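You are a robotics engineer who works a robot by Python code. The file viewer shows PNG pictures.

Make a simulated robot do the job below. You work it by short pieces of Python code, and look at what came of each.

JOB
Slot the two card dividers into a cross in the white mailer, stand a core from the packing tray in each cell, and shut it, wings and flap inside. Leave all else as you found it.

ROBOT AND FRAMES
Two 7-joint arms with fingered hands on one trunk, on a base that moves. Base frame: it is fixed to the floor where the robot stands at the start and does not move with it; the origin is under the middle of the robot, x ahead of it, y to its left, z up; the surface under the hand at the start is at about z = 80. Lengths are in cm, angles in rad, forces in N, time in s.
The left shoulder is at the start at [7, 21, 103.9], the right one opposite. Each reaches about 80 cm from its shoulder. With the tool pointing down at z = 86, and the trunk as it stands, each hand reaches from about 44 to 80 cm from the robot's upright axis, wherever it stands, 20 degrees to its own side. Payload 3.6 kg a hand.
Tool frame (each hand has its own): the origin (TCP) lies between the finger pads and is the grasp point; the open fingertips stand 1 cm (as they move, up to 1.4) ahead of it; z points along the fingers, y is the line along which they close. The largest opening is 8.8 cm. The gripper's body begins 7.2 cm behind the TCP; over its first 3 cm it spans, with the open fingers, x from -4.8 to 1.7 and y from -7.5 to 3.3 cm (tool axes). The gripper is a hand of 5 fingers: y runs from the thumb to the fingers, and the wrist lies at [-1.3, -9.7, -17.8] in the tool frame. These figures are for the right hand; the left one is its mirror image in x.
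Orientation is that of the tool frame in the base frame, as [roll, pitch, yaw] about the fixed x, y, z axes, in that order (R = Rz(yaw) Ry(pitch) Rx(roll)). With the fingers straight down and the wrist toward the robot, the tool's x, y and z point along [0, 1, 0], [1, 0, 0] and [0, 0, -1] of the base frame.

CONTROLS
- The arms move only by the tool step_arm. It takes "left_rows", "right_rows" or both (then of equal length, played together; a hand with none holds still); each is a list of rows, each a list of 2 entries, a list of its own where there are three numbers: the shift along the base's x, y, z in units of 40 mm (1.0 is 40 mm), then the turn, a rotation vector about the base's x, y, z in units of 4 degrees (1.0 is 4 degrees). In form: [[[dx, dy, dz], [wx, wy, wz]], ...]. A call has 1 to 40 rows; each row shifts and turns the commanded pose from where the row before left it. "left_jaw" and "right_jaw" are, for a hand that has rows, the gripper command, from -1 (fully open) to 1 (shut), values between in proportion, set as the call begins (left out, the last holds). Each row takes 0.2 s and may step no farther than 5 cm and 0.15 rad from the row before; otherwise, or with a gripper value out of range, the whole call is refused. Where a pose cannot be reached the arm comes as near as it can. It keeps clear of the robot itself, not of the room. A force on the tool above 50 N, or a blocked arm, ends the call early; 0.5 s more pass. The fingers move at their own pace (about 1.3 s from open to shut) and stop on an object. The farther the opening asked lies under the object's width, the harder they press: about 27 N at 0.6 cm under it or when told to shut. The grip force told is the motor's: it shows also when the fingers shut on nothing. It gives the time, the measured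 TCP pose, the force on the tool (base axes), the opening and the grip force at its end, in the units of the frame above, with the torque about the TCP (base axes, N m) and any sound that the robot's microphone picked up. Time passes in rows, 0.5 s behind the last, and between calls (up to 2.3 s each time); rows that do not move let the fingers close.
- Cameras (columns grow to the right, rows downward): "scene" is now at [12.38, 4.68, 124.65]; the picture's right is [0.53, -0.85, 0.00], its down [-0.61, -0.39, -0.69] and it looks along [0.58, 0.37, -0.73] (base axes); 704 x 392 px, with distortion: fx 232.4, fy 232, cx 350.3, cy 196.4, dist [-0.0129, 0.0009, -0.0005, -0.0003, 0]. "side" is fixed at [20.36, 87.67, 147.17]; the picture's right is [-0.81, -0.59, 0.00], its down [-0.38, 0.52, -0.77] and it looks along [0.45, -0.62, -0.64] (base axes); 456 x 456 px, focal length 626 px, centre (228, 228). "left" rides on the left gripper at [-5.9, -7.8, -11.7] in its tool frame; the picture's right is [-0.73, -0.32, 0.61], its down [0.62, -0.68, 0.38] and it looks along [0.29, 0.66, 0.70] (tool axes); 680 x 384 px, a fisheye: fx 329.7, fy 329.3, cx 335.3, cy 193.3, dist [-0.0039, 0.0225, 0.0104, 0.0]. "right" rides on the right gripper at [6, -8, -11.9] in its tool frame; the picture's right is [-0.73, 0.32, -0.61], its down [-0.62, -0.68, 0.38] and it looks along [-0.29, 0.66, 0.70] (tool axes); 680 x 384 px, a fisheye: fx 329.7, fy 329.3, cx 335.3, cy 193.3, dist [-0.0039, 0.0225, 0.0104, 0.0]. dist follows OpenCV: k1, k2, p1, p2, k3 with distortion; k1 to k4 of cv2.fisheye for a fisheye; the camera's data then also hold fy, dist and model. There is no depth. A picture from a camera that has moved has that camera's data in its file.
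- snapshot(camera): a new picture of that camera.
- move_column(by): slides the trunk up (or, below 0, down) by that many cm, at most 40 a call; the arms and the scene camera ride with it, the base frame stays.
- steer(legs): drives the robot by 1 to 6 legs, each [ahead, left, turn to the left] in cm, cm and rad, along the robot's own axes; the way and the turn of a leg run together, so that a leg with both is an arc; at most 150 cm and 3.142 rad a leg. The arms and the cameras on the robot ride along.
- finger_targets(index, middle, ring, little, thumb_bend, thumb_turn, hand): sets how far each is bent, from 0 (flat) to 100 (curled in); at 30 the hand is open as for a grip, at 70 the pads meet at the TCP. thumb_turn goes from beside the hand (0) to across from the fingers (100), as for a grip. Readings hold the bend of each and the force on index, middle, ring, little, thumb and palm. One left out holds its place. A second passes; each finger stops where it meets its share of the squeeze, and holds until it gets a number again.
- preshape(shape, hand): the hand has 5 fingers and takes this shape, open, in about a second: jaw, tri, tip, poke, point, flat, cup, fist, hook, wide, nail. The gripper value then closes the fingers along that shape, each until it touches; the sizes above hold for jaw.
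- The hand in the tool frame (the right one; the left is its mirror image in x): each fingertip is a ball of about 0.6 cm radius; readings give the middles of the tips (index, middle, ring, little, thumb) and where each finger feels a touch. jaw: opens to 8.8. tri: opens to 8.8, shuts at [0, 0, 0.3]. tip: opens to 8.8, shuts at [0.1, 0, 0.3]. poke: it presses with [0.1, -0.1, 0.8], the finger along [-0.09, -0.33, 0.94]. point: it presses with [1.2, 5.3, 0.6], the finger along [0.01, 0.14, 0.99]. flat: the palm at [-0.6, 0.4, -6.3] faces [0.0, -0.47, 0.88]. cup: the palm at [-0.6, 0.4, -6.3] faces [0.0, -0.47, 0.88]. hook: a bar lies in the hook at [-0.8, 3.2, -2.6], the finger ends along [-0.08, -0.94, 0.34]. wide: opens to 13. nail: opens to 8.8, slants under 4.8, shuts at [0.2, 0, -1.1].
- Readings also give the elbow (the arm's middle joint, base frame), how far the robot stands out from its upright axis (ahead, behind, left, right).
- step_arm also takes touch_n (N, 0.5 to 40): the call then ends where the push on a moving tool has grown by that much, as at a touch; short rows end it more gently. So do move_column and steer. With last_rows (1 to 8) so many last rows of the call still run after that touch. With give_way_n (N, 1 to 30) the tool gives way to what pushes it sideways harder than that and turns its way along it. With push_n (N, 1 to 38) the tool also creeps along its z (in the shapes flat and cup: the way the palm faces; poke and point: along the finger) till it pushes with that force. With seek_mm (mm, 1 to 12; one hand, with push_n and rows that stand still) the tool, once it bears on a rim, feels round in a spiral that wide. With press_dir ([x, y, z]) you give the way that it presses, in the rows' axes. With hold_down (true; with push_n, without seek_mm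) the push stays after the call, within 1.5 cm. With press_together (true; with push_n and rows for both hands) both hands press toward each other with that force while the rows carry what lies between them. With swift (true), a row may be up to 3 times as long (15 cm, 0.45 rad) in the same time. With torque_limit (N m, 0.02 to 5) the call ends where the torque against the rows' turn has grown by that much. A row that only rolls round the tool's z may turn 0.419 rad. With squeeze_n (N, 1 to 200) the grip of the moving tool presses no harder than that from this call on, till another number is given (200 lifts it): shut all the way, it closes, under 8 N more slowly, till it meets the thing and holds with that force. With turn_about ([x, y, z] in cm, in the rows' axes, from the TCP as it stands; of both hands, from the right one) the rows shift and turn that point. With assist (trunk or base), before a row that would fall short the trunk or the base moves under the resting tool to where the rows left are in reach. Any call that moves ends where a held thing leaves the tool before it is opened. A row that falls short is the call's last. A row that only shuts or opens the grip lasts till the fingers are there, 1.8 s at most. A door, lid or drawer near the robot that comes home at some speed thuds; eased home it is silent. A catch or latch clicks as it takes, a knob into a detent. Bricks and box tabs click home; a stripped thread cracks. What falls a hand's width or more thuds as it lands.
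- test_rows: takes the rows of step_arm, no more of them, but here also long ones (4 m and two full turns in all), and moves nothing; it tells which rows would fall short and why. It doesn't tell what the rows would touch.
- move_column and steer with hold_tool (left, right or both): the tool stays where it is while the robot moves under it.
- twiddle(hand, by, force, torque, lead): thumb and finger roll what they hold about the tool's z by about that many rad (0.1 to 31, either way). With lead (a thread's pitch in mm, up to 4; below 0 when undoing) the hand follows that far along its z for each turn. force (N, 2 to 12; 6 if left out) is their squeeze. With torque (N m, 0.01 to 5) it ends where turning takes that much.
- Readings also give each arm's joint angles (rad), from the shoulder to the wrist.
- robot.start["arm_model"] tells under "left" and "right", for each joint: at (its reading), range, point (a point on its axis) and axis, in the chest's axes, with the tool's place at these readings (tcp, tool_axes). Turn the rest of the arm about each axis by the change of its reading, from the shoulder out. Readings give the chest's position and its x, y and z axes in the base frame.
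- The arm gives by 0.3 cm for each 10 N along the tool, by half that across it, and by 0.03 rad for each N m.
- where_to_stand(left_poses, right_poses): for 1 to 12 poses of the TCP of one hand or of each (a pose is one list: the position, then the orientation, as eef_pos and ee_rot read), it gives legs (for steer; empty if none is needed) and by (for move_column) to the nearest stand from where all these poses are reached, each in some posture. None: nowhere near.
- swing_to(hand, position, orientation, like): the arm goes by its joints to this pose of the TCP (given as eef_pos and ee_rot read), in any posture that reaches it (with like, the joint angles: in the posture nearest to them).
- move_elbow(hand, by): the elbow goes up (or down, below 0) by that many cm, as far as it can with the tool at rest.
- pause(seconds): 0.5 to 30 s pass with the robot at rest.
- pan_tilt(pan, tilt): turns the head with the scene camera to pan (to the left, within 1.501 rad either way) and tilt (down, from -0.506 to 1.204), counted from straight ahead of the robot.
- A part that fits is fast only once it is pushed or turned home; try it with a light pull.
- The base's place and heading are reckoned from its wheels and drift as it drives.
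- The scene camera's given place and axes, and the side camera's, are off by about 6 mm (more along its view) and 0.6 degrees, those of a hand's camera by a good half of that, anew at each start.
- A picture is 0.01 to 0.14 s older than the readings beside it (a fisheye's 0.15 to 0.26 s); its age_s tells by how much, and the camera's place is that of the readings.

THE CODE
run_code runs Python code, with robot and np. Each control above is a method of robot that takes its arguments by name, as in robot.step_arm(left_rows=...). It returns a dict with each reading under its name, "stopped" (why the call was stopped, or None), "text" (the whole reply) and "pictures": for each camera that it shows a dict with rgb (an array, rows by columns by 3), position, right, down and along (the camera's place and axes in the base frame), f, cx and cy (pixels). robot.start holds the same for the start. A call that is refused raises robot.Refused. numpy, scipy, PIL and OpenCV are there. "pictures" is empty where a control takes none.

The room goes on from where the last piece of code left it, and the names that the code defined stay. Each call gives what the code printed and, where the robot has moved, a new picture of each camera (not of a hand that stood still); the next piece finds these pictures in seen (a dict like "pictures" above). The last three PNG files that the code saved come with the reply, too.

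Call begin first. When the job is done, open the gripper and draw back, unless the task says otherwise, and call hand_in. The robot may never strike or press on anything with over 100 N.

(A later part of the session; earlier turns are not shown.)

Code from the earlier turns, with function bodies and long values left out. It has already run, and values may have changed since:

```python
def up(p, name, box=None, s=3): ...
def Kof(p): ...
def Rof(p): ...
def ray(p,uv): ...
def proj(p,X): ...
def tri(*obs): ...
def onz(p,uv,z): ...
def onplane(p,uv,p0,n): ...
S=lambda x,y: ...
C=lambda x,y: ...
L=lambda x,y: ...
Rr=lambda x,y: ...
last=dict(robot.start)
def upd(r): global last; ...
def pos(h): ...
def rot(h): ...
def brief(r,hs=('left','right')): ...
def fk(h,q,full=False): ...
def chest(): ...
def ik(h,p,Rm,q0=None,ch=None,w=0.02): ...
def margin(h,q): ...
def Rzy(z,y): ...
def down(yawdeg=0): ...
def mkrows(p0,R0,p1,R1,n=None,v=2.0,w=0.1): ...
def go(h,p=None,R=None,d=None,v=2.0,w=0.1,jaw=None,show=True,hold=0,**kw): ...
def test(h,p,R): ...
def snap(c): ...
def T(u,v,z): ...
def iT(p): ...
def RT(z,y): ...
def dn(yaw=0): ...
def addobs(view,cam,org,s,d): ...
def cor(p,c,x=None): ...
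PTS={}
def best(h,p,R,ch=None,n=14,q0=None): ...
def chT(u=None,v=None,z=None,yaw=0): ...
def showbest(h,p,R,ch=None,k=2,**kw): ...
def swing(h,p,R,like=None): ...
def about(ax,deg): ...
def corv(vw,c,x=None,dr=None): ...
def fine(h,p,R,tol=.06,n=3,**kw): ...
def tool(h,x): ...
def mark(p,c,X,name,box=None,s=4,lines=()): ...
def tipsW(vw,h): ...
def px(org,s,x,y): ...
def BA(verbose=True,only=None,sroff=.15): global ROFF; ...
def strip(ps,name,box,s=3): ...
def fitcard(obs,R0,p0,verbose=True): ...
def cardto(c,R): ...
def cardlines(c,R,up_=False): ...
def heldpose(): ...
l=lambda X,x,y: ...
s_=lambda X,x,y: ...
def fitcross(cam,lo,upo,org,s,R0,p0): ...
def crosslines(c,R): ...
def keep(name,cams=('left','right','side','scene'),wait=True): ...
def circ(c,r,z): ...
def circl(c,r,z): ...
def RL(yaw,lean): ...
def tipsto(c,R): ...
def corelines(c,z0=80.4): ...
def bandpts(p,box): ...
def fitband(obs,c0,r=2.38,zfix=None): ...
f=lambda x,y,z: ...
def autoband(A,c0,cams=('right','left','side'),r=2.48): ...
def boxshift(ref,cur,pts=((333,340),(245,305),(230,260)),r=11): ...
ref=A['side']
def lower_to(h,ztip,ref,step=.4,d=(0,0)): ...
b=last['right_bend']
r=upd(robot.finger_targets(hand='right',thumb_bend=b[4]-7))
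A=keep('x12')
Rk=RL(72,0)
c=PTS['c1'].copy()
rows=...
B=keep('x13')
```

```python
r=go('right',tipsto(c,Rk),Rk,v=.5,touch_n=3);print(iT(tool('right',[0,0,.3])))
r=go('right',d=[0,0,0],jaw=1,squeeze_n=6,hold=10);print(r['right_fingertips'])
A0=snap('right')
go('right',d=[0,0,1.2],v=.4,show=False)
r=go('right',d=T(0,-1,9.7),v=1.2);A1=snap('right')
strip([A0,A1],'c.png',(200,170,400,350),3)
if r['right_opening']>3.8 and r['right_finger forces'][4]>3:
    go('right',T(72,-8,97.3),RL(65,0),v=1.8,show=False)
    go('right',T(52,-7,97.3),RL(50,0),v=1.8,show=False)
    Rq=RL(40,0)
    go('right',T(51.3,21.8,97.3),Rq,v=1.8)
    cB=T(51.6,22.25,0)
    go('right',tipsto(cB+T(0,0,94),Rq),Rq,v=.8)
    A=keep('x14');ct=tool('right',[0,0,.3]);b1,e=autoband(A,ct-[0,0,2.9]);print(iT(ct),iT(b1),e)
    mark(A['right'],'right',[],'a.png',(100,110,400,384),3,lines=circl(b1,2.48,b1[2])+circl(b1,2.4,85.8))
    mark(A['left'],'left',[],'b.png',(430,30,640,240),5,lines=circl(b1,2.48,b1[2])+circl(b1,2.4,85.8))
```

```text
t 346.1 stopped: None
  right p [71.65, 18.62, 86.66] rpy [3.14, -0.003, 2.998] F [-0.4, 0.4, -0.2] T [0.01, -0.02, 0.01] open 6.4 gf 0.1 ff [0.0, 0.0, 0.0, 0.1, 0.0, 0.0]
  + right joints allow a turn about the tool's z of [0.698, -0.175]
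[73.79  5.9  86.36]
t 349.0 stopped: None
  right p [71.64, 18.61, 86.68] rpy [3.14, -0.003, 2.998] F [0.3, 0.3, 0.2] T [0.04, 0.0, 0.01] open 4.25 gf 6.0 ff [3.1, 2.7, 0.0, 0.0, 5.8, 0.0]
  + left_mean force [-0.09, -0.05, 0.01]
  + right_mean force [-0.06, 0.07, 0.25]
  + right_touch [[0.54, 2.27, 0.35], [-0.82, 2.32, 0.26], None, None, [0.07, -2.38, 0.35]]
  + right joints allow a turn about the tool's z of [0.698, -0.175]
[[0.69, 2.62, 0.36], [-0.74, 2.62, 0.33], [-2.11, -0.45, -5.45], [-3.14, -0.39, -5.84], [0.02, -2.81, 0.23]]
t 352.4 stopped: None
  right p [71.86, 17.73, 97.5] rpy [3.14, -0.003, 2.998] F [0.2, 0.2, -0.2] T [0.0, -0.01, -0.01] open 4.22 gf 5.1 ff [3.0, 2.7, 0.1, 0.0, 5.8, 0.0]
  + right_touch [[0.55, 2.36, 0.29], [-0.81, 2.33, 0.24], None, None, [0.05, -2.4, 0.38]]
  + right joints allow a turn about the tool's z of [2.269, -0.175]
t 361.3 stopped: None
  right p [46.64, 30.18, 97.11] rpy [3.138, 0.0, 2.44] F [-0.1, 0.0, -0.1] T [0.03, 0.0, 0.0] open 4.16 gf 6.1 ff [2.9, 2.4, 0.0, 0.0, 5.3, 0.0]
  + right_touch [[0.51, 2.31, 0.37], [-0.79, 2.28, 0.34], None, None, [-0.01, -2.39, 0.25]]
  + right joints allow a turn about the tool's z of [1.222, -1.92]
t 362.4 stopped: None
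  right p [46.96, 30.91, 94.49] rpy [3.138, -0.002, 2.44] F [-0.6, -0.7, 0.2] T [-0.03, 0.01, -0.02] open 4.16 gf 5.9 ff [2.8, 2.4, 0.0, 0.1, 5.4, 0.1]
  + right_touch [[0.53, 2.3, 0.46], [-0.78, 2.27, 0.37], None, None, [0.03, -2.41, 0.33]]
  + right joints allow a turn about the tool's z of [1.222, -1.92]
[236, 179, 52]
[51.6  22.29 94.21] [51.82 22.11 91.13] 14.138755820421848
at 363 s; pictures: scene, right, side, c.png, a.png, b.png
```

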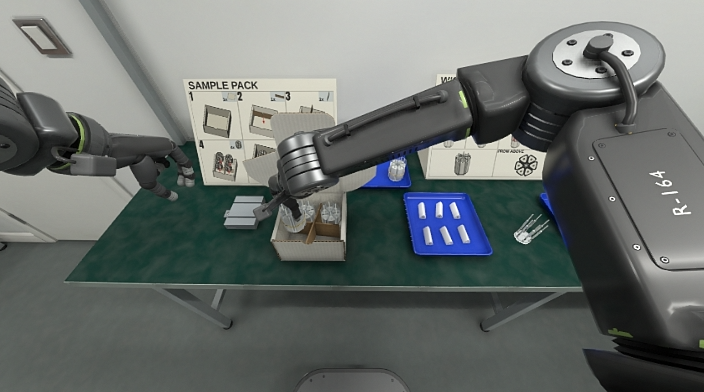

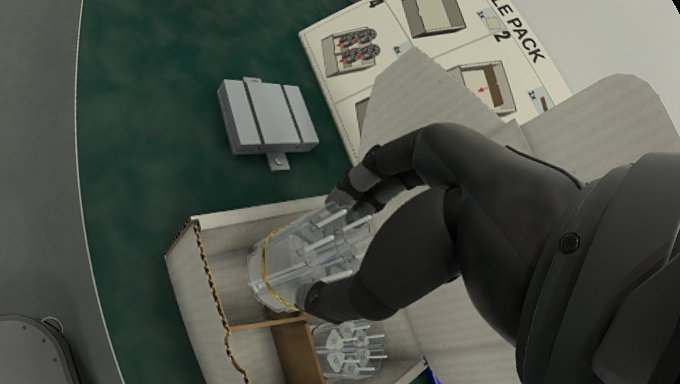

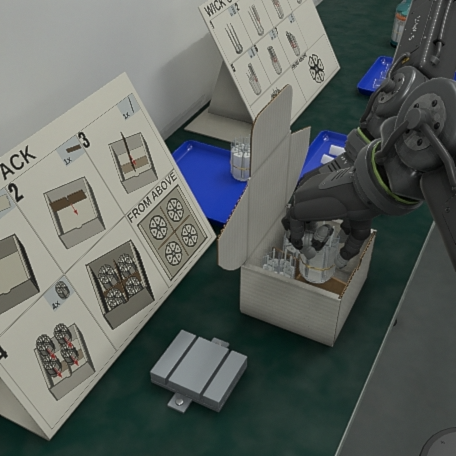

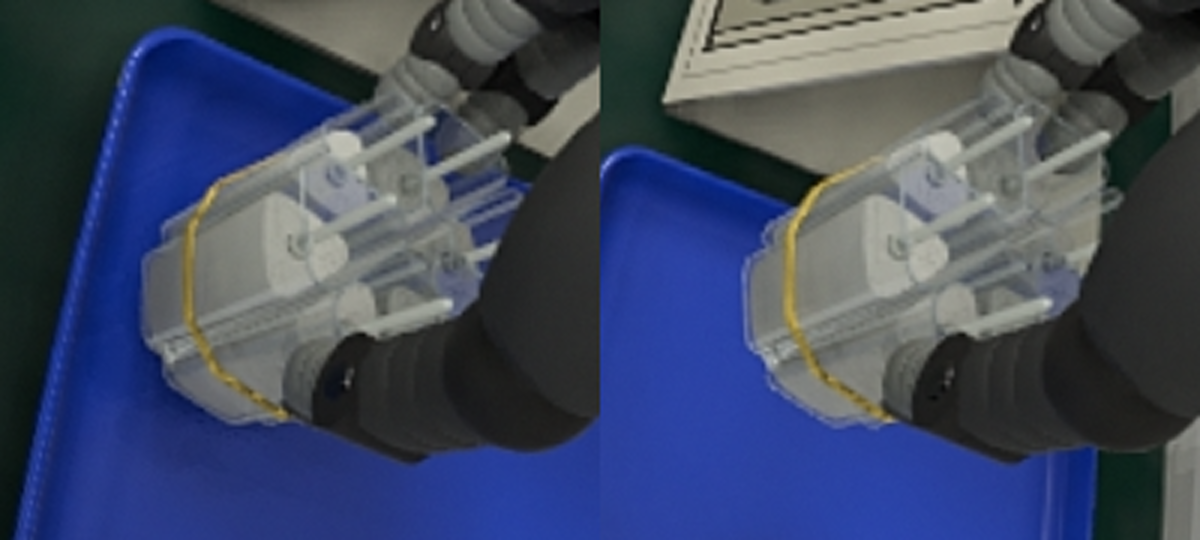

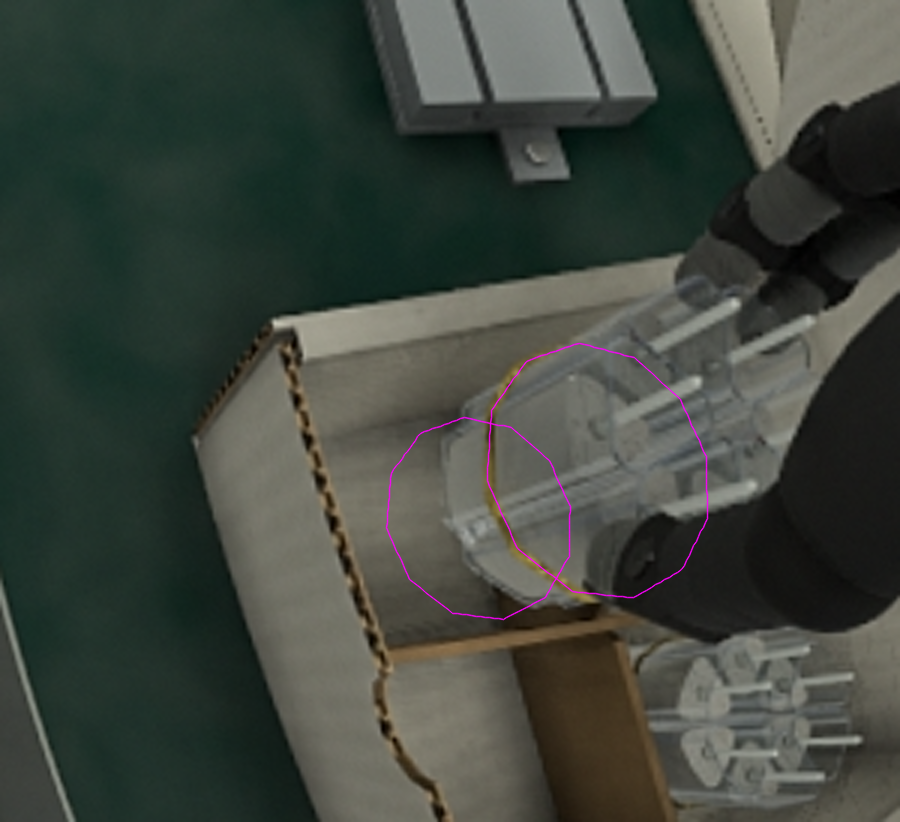

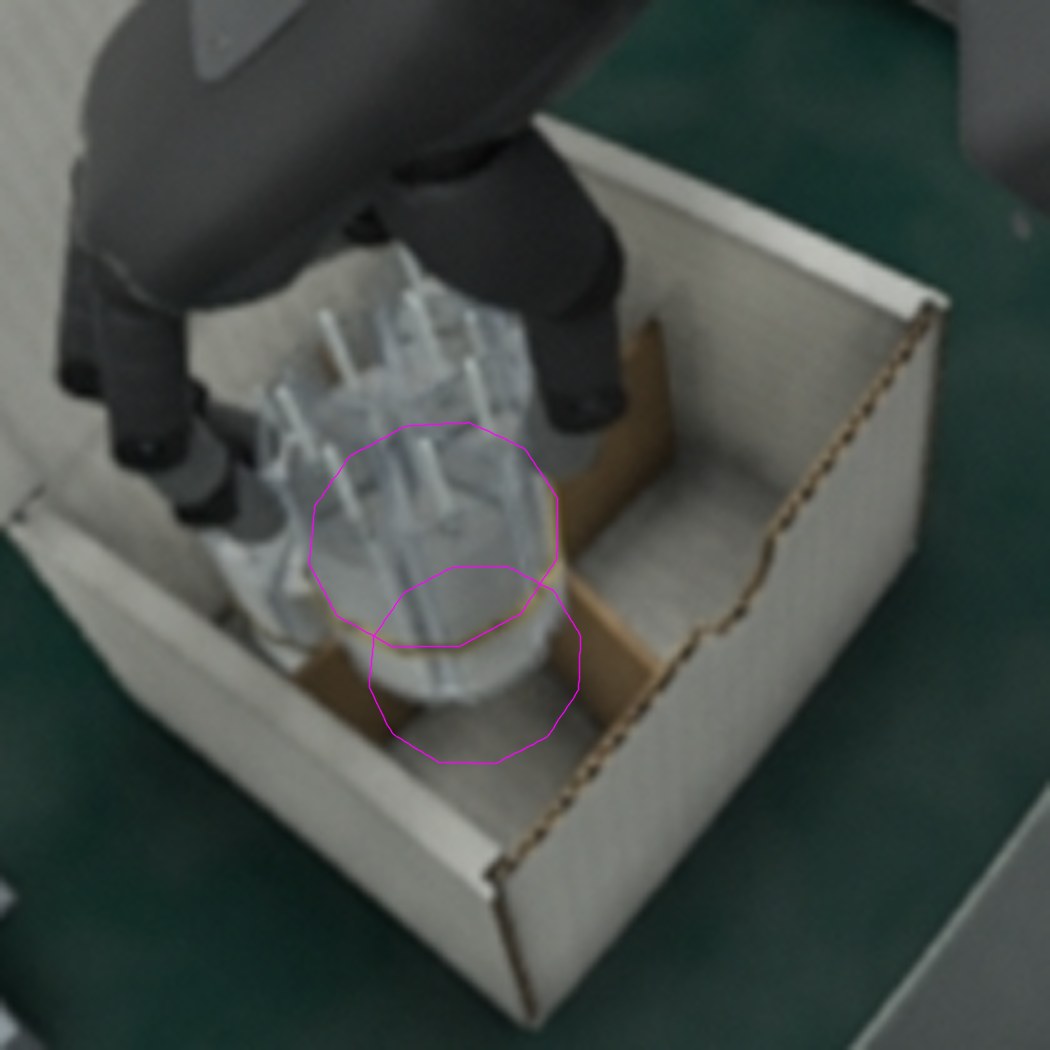

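```python
ref=A['side']
go('right',d=T(-.35,.15,-.5),v=.4,show=False)
r=go('right',d=T(0,0,-4.3),v=.5,touch_n=3);print(iT(tool('right',[0,0,.3])),boxshift(ref,snap('side')))
A0=snap('right')
r=go('right',d=T(0,-.8,0),v=.15,touch_n=3);print(iT(tool('right',[0,0,.3])),boxshift(ref,snap('side')))
A=keep('x15',('left','side','right'))
strip([A0,A['right']],'a.png',(160,190,420,384),3);up(A['left'],'b.png',(430,30,640,240),5)
```

```text
t 366.0 stopped: None
  right p [46.57, 31.04, 89.66] rpy [3.138, -0.002, 2.44] F [0.0, 0.7, -1.0] T [0.0, -0.01, -0.02] open 4.11 gf 6.4 ff [3.1, 3.0, 0.1, 0.1, 5.9, 0.0]
  + right_touch [[0.49, 2.31, 0.4], [-0.78, 2.29, 0.31], None, None, [0.05, -2.41, 0.33]]
  + right joints allow a turn about the tool's z of [1.222, -0.524]
[51.25 22.48 89.36] [ 0.03  0.    0.   -0.   -0.03 -0.01]
t 367.5 stopped: None
  right p [46.74, 30.47, 89.57] rpy [3.137, -0.001, 2.442] F [-0.4, -0.5, -0.4] T [-0.03, 0.0, -0.01] open 4.11 gf 6.3 ff [2.9, 3.0, 0.0, 0.1, 5.8, 0.0]
  + right_touch [[0.57, 2.32, 0.46], [-0.66, 2.38, 0.27], None, None, [-0.02, -2.43, 0.28]]
  + right joints allow a turn about the tool's z of [1.222, -0.524]
[51.32 21.89 89.27] [ 0.02  0.    0.01  0.01 -0.03 -0.02]
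at 368 s; pictures: scene, right, side, a.png, b.png
```

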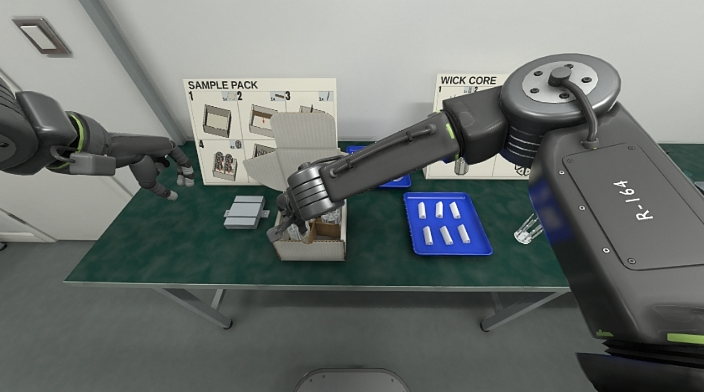

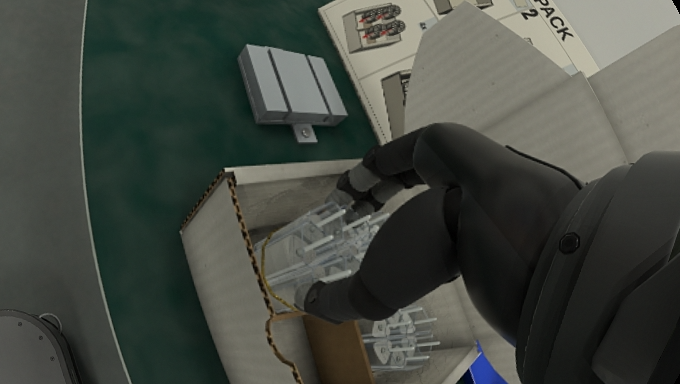

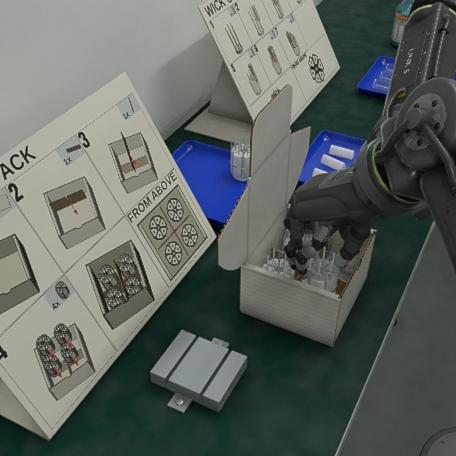

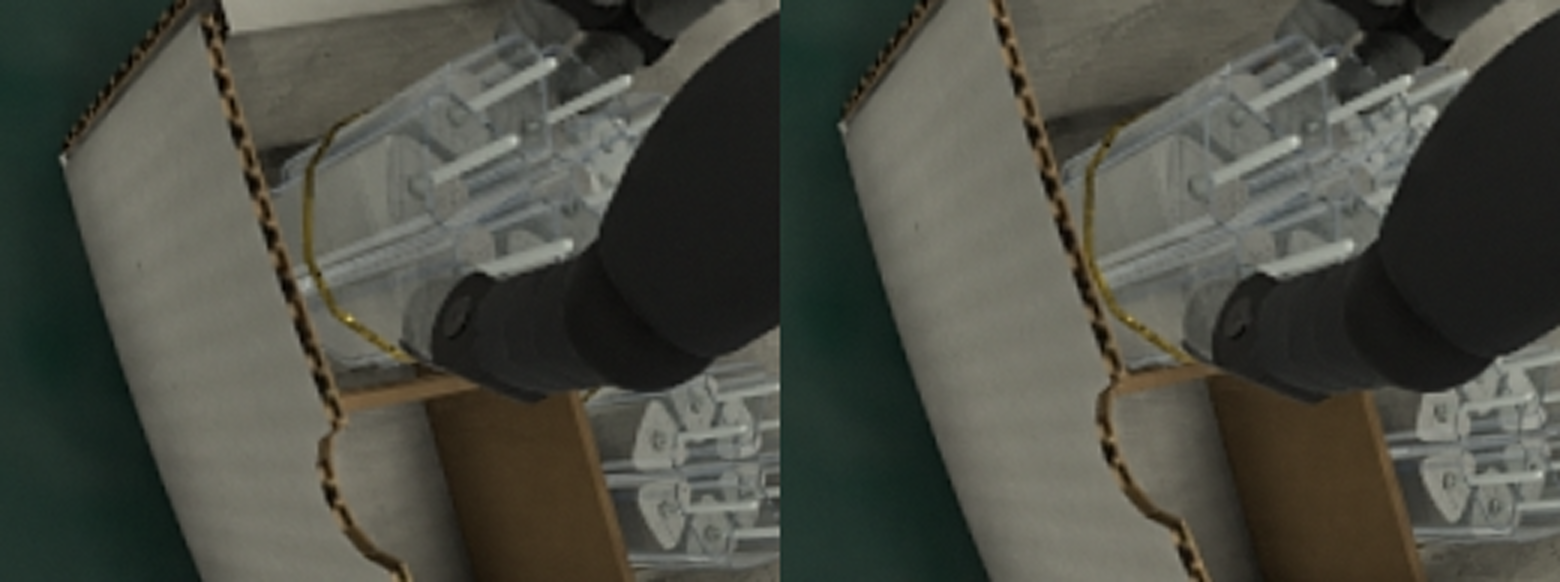

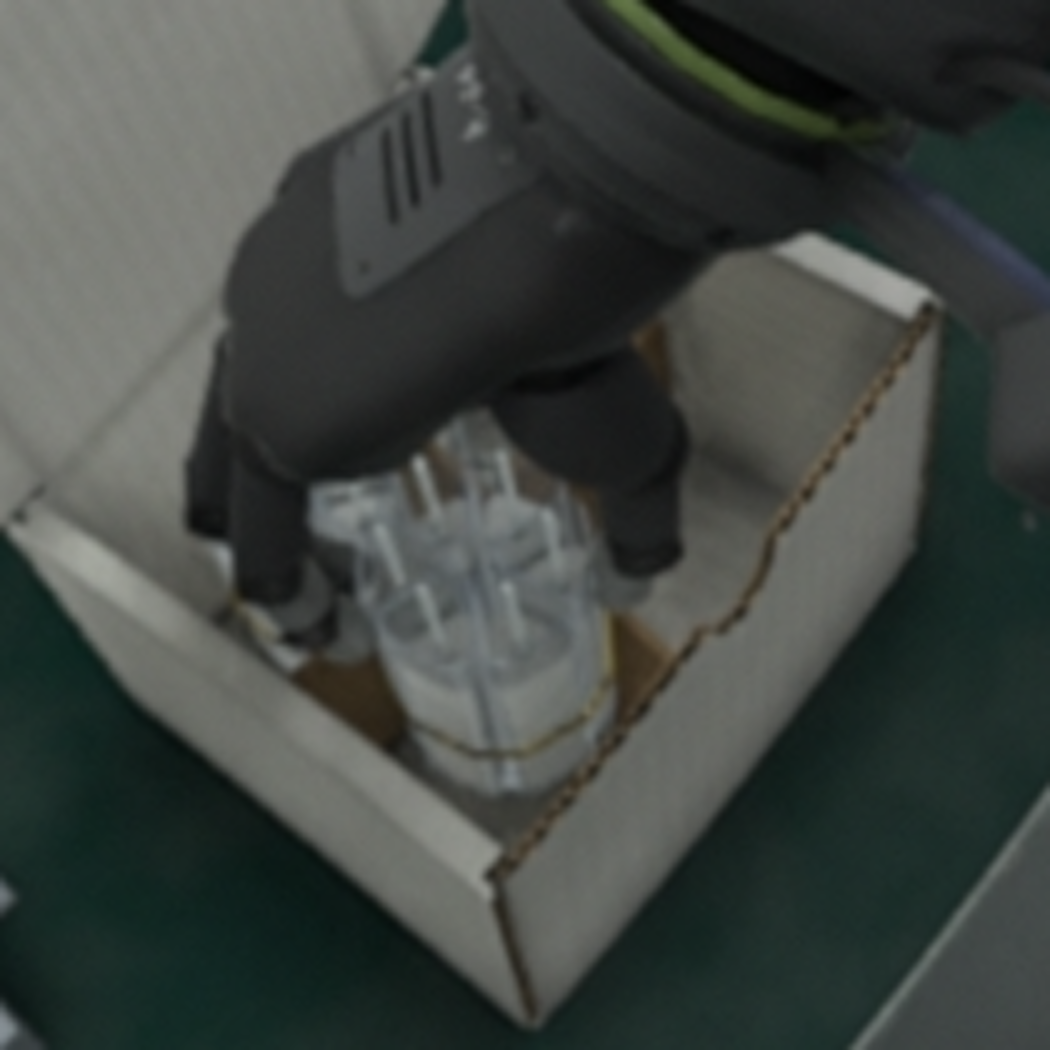

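```python
r=go('right',d=T(0.1,-.35,0),v=.15,touch_n=3,show=False);print(iT(tool('right',[0,0,.3])))
print(lower_to('right',87.0,ref,step=.5,d=(0,.1)))
A=keep('x16',('left','side','right'))
up(A['right'],'a.png',(160,130,460,384),3);up(A['left'],'b.png',(430,30,640,240),4)
```

```text
[51.35 21.43 89.31]
[51.29 21.5  88.73] [2.5 3.1 0.1 0.  6.2 0.1] box px [ 0.01  0.01 -0.02 -0.02 -0.02 -0.02] [0.28, 0.27, -0.36] None
[51.3  21.45 88.37] [2.5 3.2 0.  0.1 6.1 0.1] box px [ 0.    0.   -0.01 -0.03 -0.04 -0.01] [-0.12, -0.03, -0.25] None
[51.29 21.49 87.63] [2.3 3.3 0.  0.  6.3 0. ] box px [ 0.01  0.03 -0.02 -0.01 -0.04 -0.02] [0.0, -0.11, -0.33] None
[51.4  21.5  87.28] [2.8 2.7 0.  0.1 5.6 0.1] box px [-0.03  0.    0.01 -0.02 -0.06 -0.02] [0.11, 0.07, -0.44] None
[51.46 21.43 86.94] [3.  2.6 0.1 0.1 5.4 0. ] box px [-0.08 -0.01 -0.01 -0.   -0.04 -0.01] [0.02, -0.28, -0.25] None
done
at 377 s; pictures: scene, right, side, a.png, b.png
```

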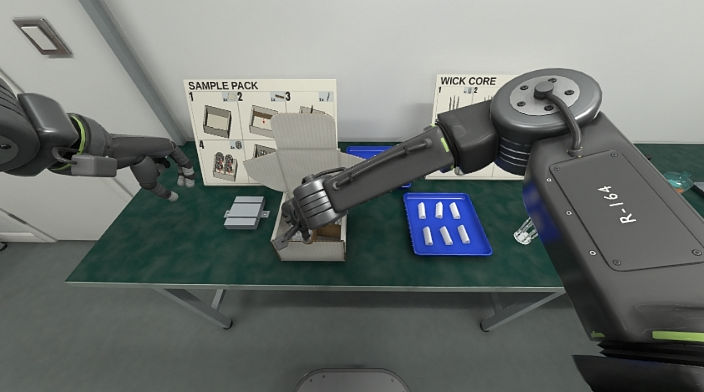

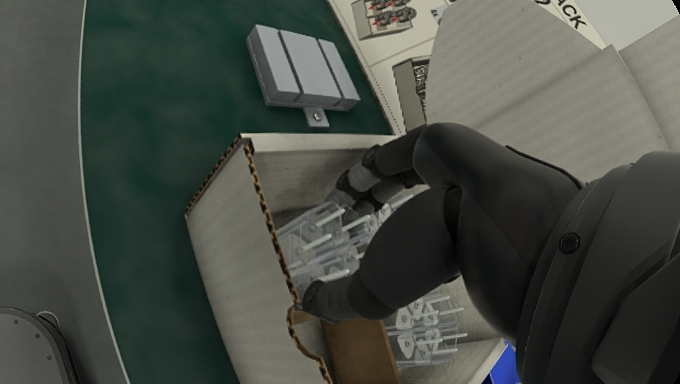

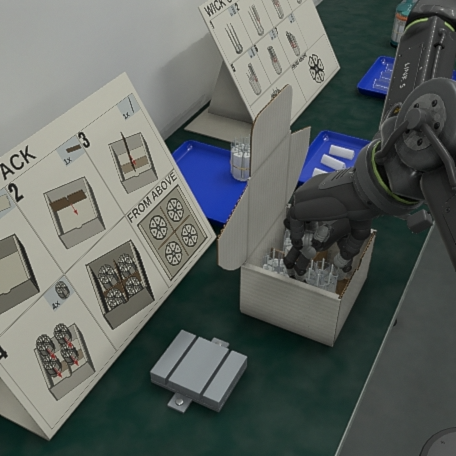

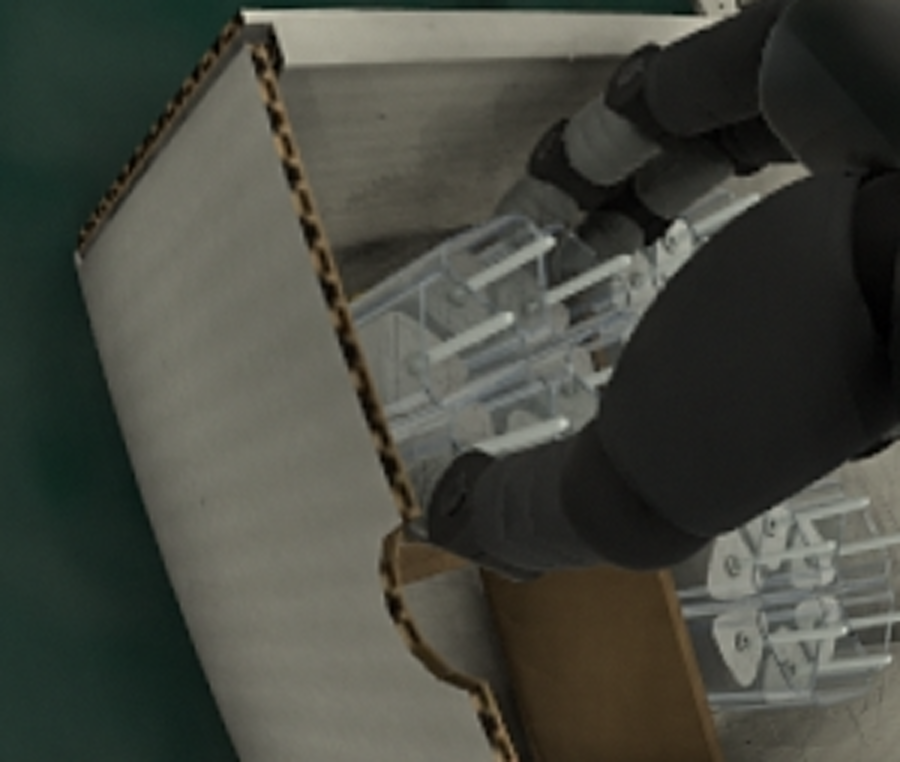

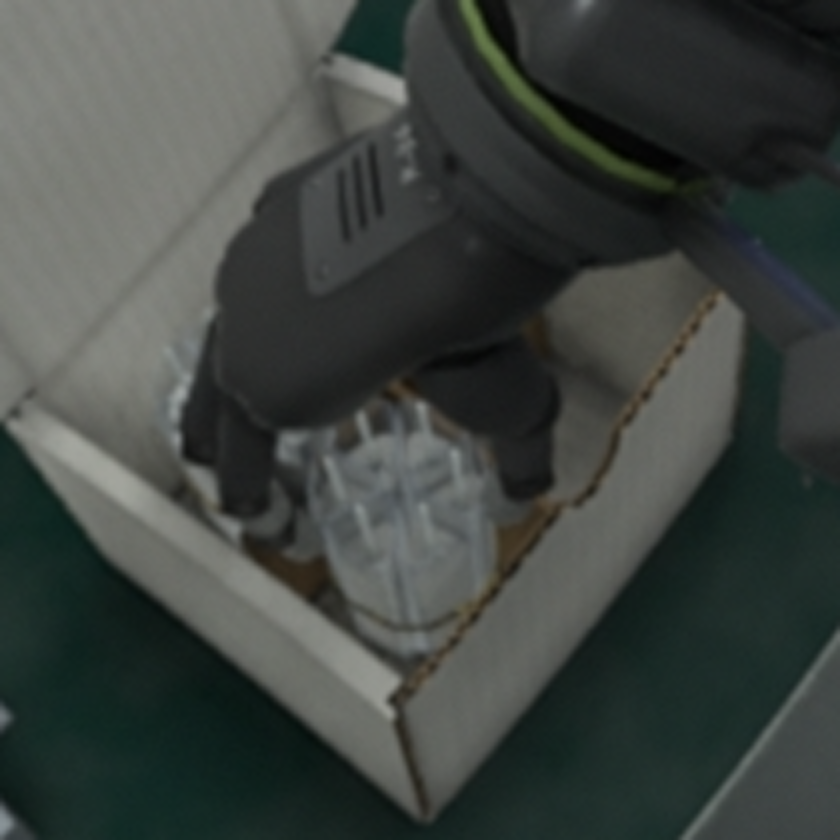

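```python
b=last['right_bend'];print(b)
r=upd(robot.finger_targets(hand='right',thumb_bend=b[4]-6));brief(r,('right',))
go('right',d=T(0.1,.1,3.5),v=.5,show=False)
go('right',d=T(0,-1,7),v=1.5,show=False)
go('right',T(51,-7,98),RL(50,0),jaw=-.5,show=False)
A=keep('x17')
up(A['left'],'b.png',(420,40,640,250),5)
Rk=RL(55,0);c=PTS['c4'].copy();c[2]=86.3
go('right',T(72,-8,97),Rk,show=False)
go('right',tipsto(c+[0,0,3.5],Rk),Rk,v=1)
B=keep('x18');print(iT(tool('right',[0,0,.3])))
mark(B['right'],'right',[PTS['c4']],'a.png',(160,130,420,384),3,lines=corelines(c))
```

```text
[52.0, 51.0, 100.0, 100.0, 51.0, 99.0]
t 377.4 stopped: None
  right p [46.95, 30.04, 87.26] rpy [3.138, -0.001, 2.44] F [0.3, 1.1, -0.2] T [0.04, -0.03, 0.02] open 4.72 gf 0.1 ff [0.1, 0.0, 0.1, 0.0, 0.1, 0.0]
  + left_mean force [-0.06, 0.08, 0.16]
  + right_mean force [-0.4, 0.08, -0.09]
t 389.6 stopped: None
  right p [74.91, 8.4, 89.96] rpy [-3.139, 0.002, 2.703] F [-0.1, 0.0, -0.3] T [0.0, 0.0, -0.02] open 6.77 gf 0.0 ff [0.1, 0.1, 0.0, 0.0, 0.0, 0.0]
  + right joints allow a turn about the tool's z of [2.269, -0.349]
[75.24 -4.77 89.65]
at 390 s; pictures: scene, right, side, b.png, a.png
```

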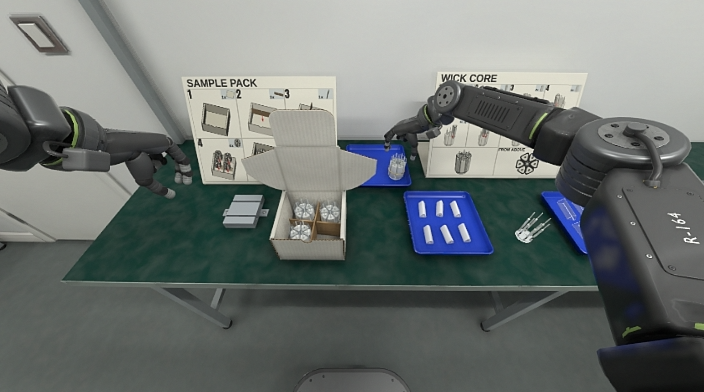

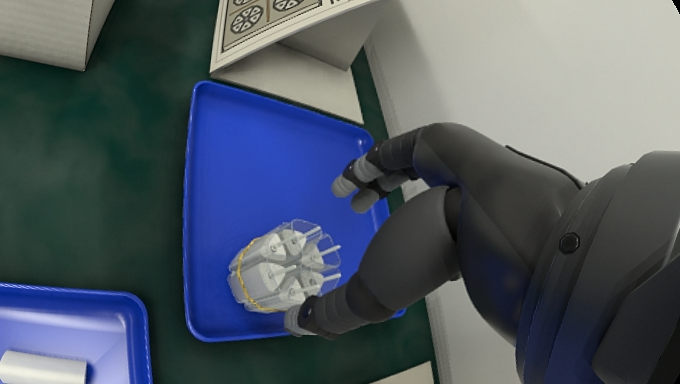

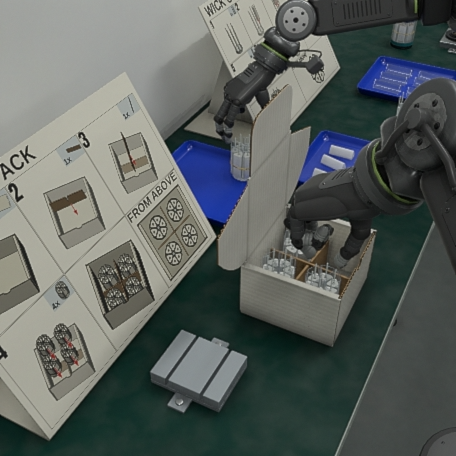

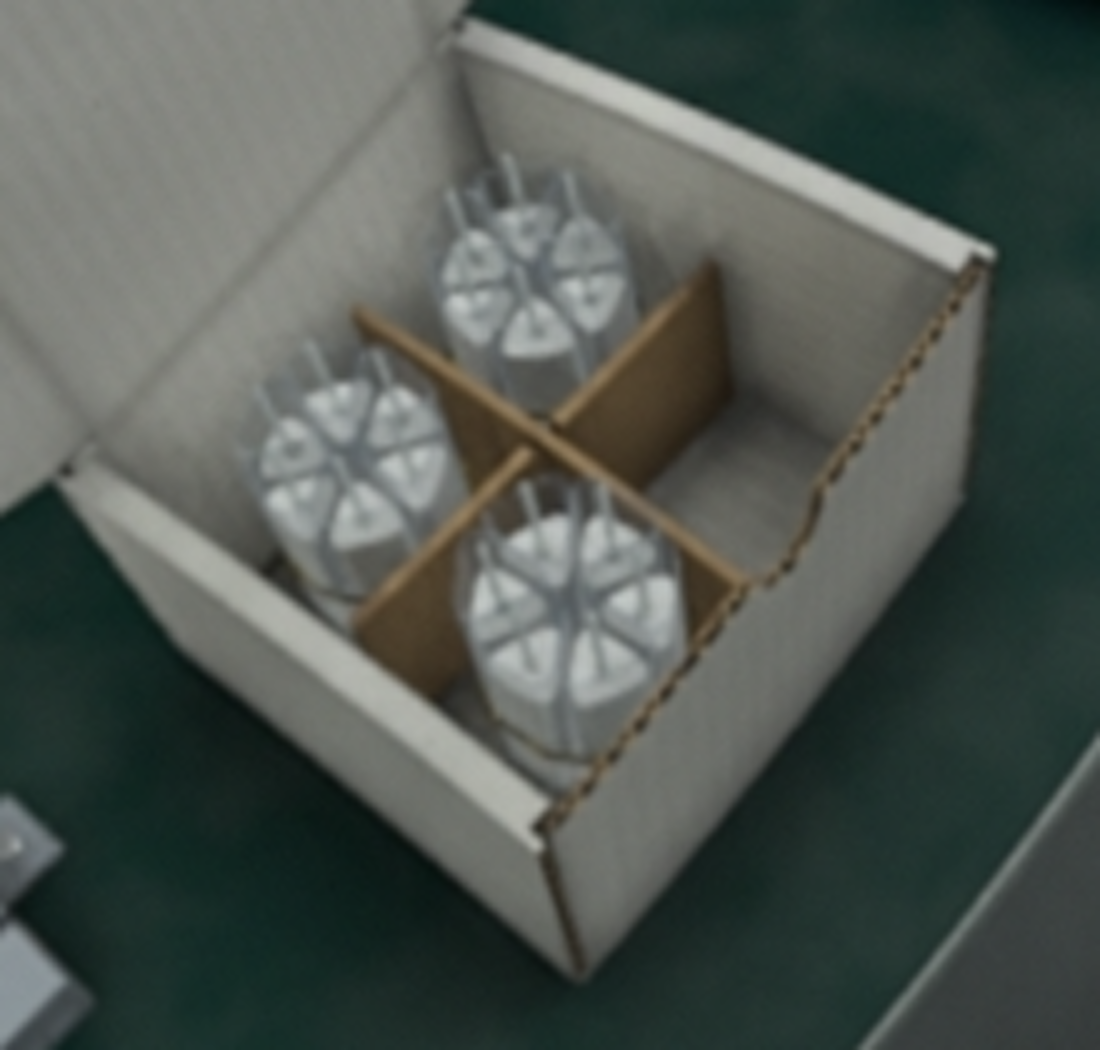

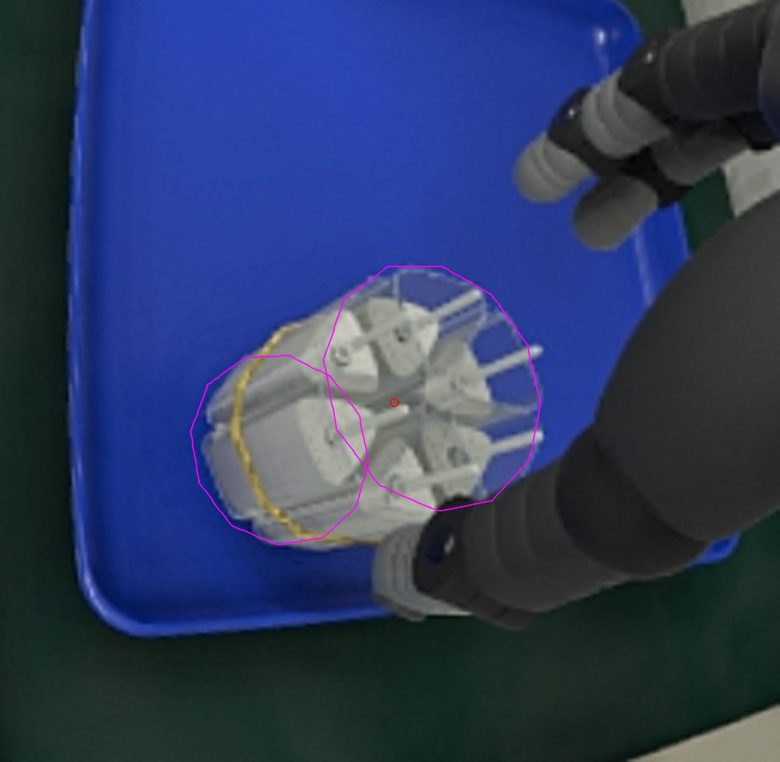

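```python
pl=cor(A['left'],'left');f=lambda x,y,z:iT(onz(pl,px((420,40),5,x,y),z))
print('rim FL,FR,BL,BR',f(533,846,89.2),f(998,253,89.2),f(54,481,89.2),f(474,17,89.2))
print('cross far,right,left,centre',f(356,311,85.8),f(711,260,85.8),f(356,622,85.8),f(541,437,85.8),f(740,583,85.8),'cores',f(349,460,85.65),f(531,280,85.65),f(569,607,85.65))
r=go('right',tipsto(c,Rk),Rk,v=.5,touch_n=3);print(iT(tool('right',[0,0,.3])))
r=go('right',d=[0,0,0],jaw=1,squeeze_n=6,hold=10);print(r['right_fingertips'])
go('right',d=[0,0,1.2],v=.4,show=False)
r=go('right',d=T(0,-1,9.7),v=1.2)
if r['right_opening']>3.8 and r['right_finger forces'][4]>3:
    go('right',T(52,-7,97.3),RL(50,0),v=1.8,show=False)
    Rq=RL(45,0)
    go('right',T(50.8,15.3,97.3),Rq,v=1.8)
    cB=T(50.85,15.6,0)
    go('right',tipsto(cB+T(-.1,.1,94),Rq),Rq,v=.8)
    A=keep('x19');ct=tool('right',[0,0,.3]);b1,e=autoband(A,ct-[0,0,2.9],cams=('right','left'));print(iT(ct),iT(b1),e)
    mark(A['right'],'right',[],'a.png',(100,110,400,384),3,lines=circl(b1,2.48,b1[2])+circl(b1,2.4,85.8))
    mark(A['left'],'left',[],'b.png',(430,30,640,240),5,lines=circl(b1,2.48,b1[2])+circl(b1,2.4,85.8))
```

```text
rim FL,FR,BL,BR [47.23 26.55 89.2 ] [46.86 10.93 89.2 ] [61.14 26.51 89.2 ] [60.63 10.69 89.2 ]
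cross far,right,left,centre [60.24 17.84 85.8 ] [53.5  12.13 85.8 ] [54.82 24.38 85.8 ] [54.17 18.31 85.8 ] [48.39 18.72 85.8 ] cores [57.77 21.23 85.65] [57.03 14.78 85.65] [51.16 21.27 85.65]
t 392.1 stopped: None
  right p [75.07, 8.43, 86.69] rpy [3.139, -0.003, 2.71] F [0.4, 0.3, 0.6] T [0.02, 0.0, 0.01] open 6.77 gf 0.2 ff [0.0, 0.0, 0.0, 0.1, 0.0, 0.0]
  + right joints allow a turn about the tool's z of [0.524, -0.349]
[75.39 -4.73 86.39]
t 395.3 stopped: None
  right p [75.07, 8.44, 86.68] rpy [3.139, -0.003, 2.71] F [-0.1, -1.0, 0.5] T [0.0, 0.0, -0.02] open 4.05 gf 6.2 ff [2.8, 2.8, 0.0, 0.0, 5.8, 0.1]
  + left_mean force [0.06, -0.1, -0.02]
  + right_mean force [0.15, 0.04, -0.01]
  + right_touch [[0.6, 1.92, 0.28], [-0.75, 2.04, 0.28], None, None, [-0.01, -2.68, 0.23]]
  + right joints allow a turn about the tool's z of [0.524, -0.349]
[[0.84, 2.36, 0.31], [-0.76, 2.41, 0.31], [-2.08, -0.47, -5.43], [-3.04, -0.57, -5.79], [-0.07, -3.11, 0.21]]
t 398.8 stopped: None
  right p [75.24, 7.44, 97.58] rpy [3.139, -0.003, 2.708] F [0.6, 0.5, -0.2] T [-0.01, 0.0, 0.01] open 4.05 gf 6.4 ff [2.7, 2.8, 0.1, 0.0, 5.8, 0.1]
  + right_touch [[0.59, 1.83, 0.27], [-0.7, 2.01, 0.3], None, None, [0.01, -2.69, 0.2]]
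  + right joints allow a turn about the tool's z of [2.094, -0.349]
t 405.3 stopped: None
  right p [47.55, 24.02, 97.4] rpy [-3.138, 0.004, 2.534] F [-0.7, -0.2, -0.5] T [0.03, 0.01, -0.02] open 4.05 gf 5.9 ff [2.9, 2.9, 0.0, 0.1, 5.9, 0.0]
  + right_touch [[0.58, 1.9, 0.27], [-0.63, 2.01, 0.35], None, None, [0.01, -2.72, 0.15]]
  + right joints allow a turn about the tool's z of [1.745, -1.92]
t 406.6 stopped: None
  right p [47.11, 24.32, 94.41] rpy [-3.141, 0.0, 2.534] F [-0.4, -0.7, 0.8] T [-0.02, 0.0, 0.02] open 4.05 gf 5.8 ff [2.8, 2.9, 0.1, 0.0, 5.6, 0.0]
  + right_touch [[0.55, 1.91, 0.34], [-0.68, 1.97, 0.35], None, None, [-0.03, -2.76, 0.18]]
  + right joints allow a turn about the tool's z of [1.745, -2.094]
[309, 159]
[50.61 15.77 94.11] [50.64 15.37 90.66] 12.133197841618918
at 407 s; pictures: scene, right, side, a.png, b.png
```

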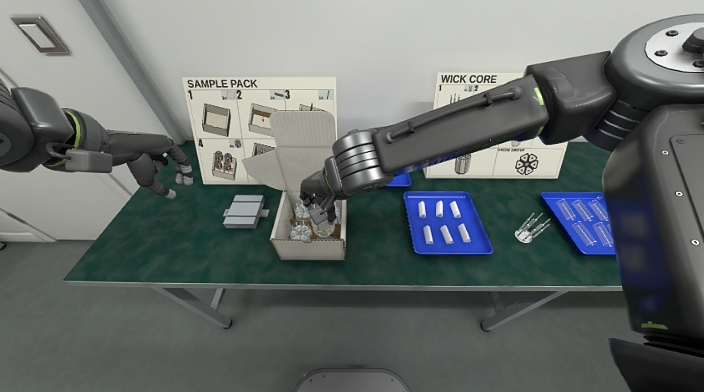

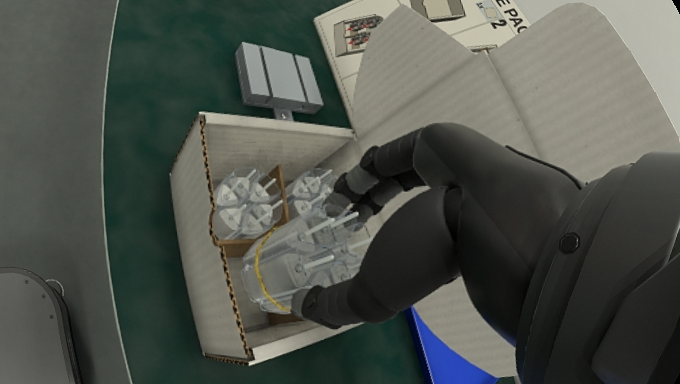

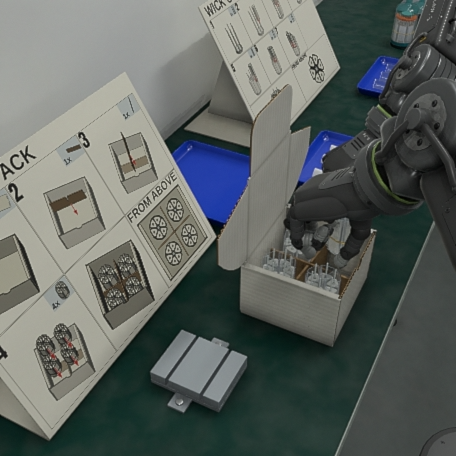

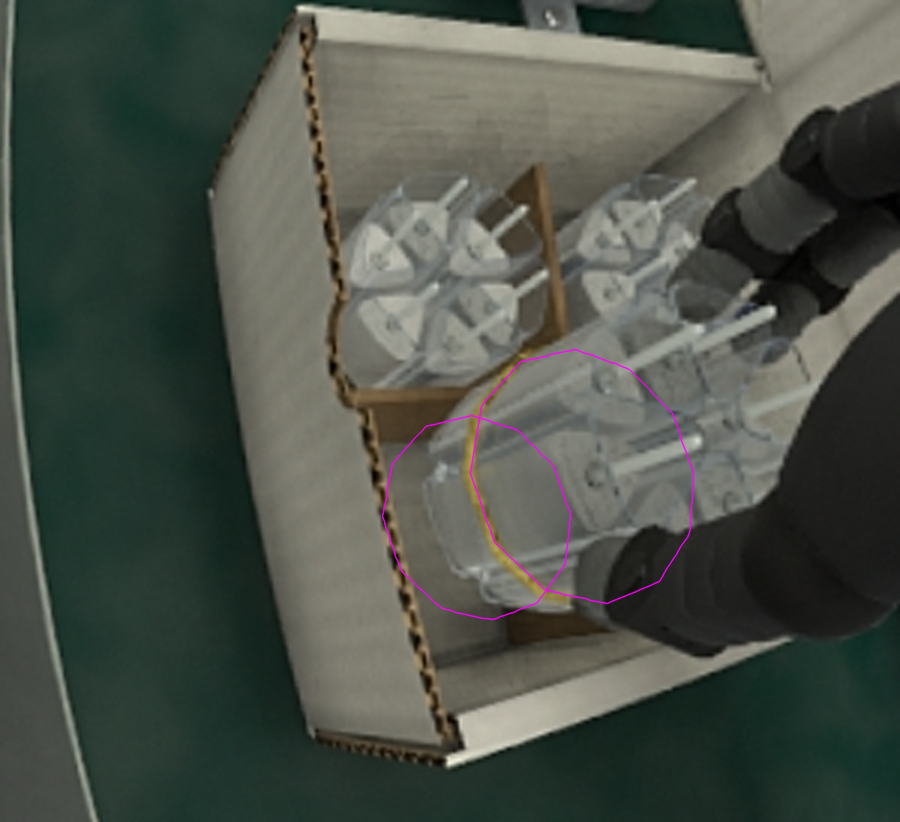

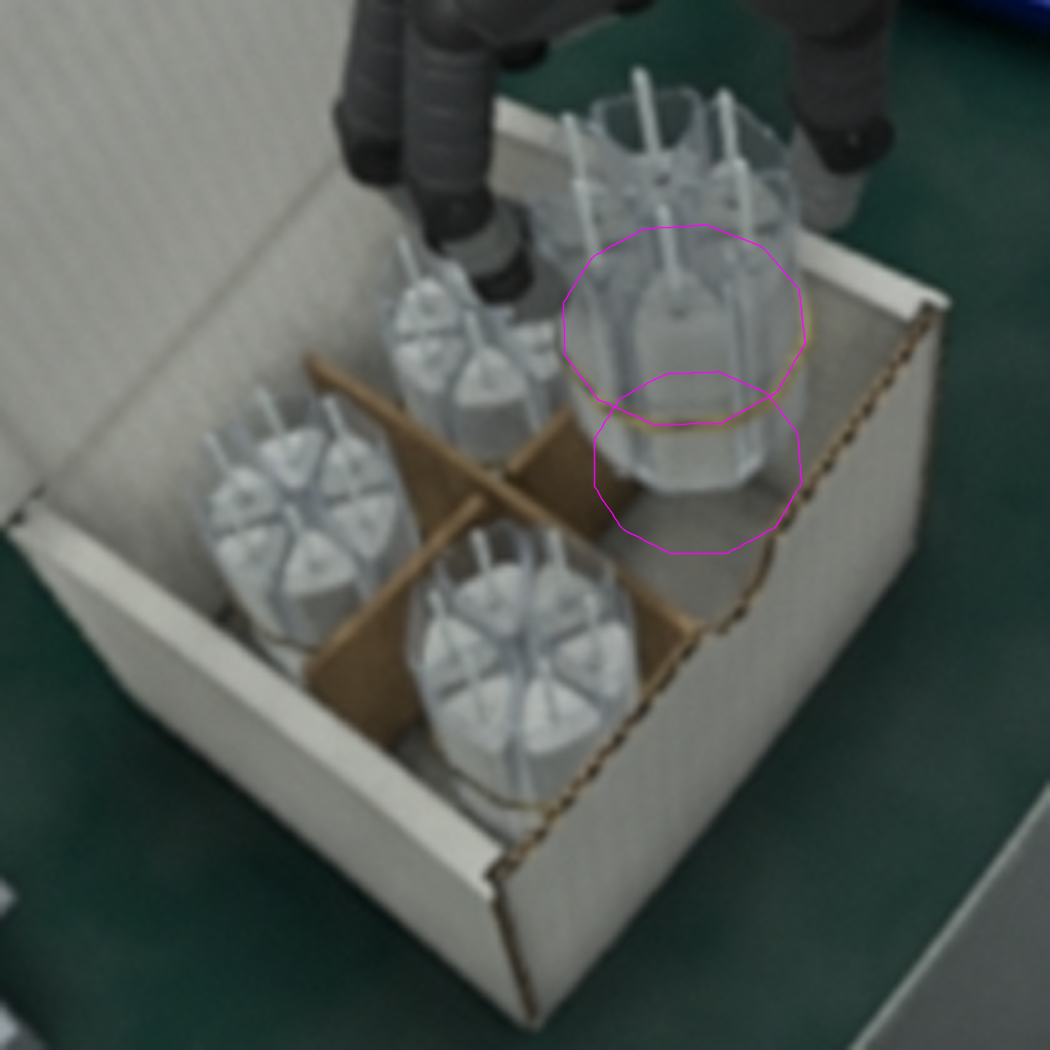

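```python
ref=A['side']
go('right',d=T(.3,.25,-.5),v=.4,show=False)
r=go('right',d=T(0,0,-4.3),v=.5,touch_n=3);print(iT(tool('right',[0,0,.3])),boxshift(ref,snap('side')))
A0=snap('left')
r=go('right',d=T(.45,.75,0),v=.15,touch_n=3);print(iT(tool('right',[0,0,.3])),boxshift(ref,snap('side')))
A=keep('x20',('left','side','right'))
strip([A0,A['left']],'a.png',(450,60,630,220),4);up(A['right'],'b.png',(160,100,460,384),3)
```

```text
t 410.1 stopped: None
  right p [47.34, 24.54, 89.6] rpy [-3.141, 0.0, 2.534] F [-0.6, 0.6, -0.2] T [0.0, -0.02, -0.01] open 4.05 gf 5.9 ff [2.8, 2.9, 0.0, 0.1, 5.6, 0.0]
  + right_touch [[0.6, 1.91, 0.3], [-0.69, 2.0, 0.33], None, None, [0.02, -2.7, 0.33]]
  + right joints allow a turn about the tool's z of [1.745, -0.349]
[50.88 15.95 89.3 ] [ 0.02  0.07 -0.01  0.01 -0.04 -0.01]
t 411.7 stopped: None
  right p [47.74, 25.5, 89.42] rpy [-3.141, 0.0, 2.534] F [-0.1, 0.1, -0.1] T [-0.02, 0.01, 0.0] open 4.04 gf 6.6 ff [2.6, 2.8, 0.0, 0.0, 5.9, 0.0]
  + right_touch [[0.54, 1.85, 0.29], [-0.69, 2.06, 0.28], None, None, [0.01, -2.63, 0.16]]
  + right joints allow a turn about the tool's z of [1.745, -0.349]
[51.44 16.82 89.12] [-0.    0.05 -0.01  0.01 -0.03 -0.01]
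at 412 s; pictures: scene, right, side, a.png, b.png
```

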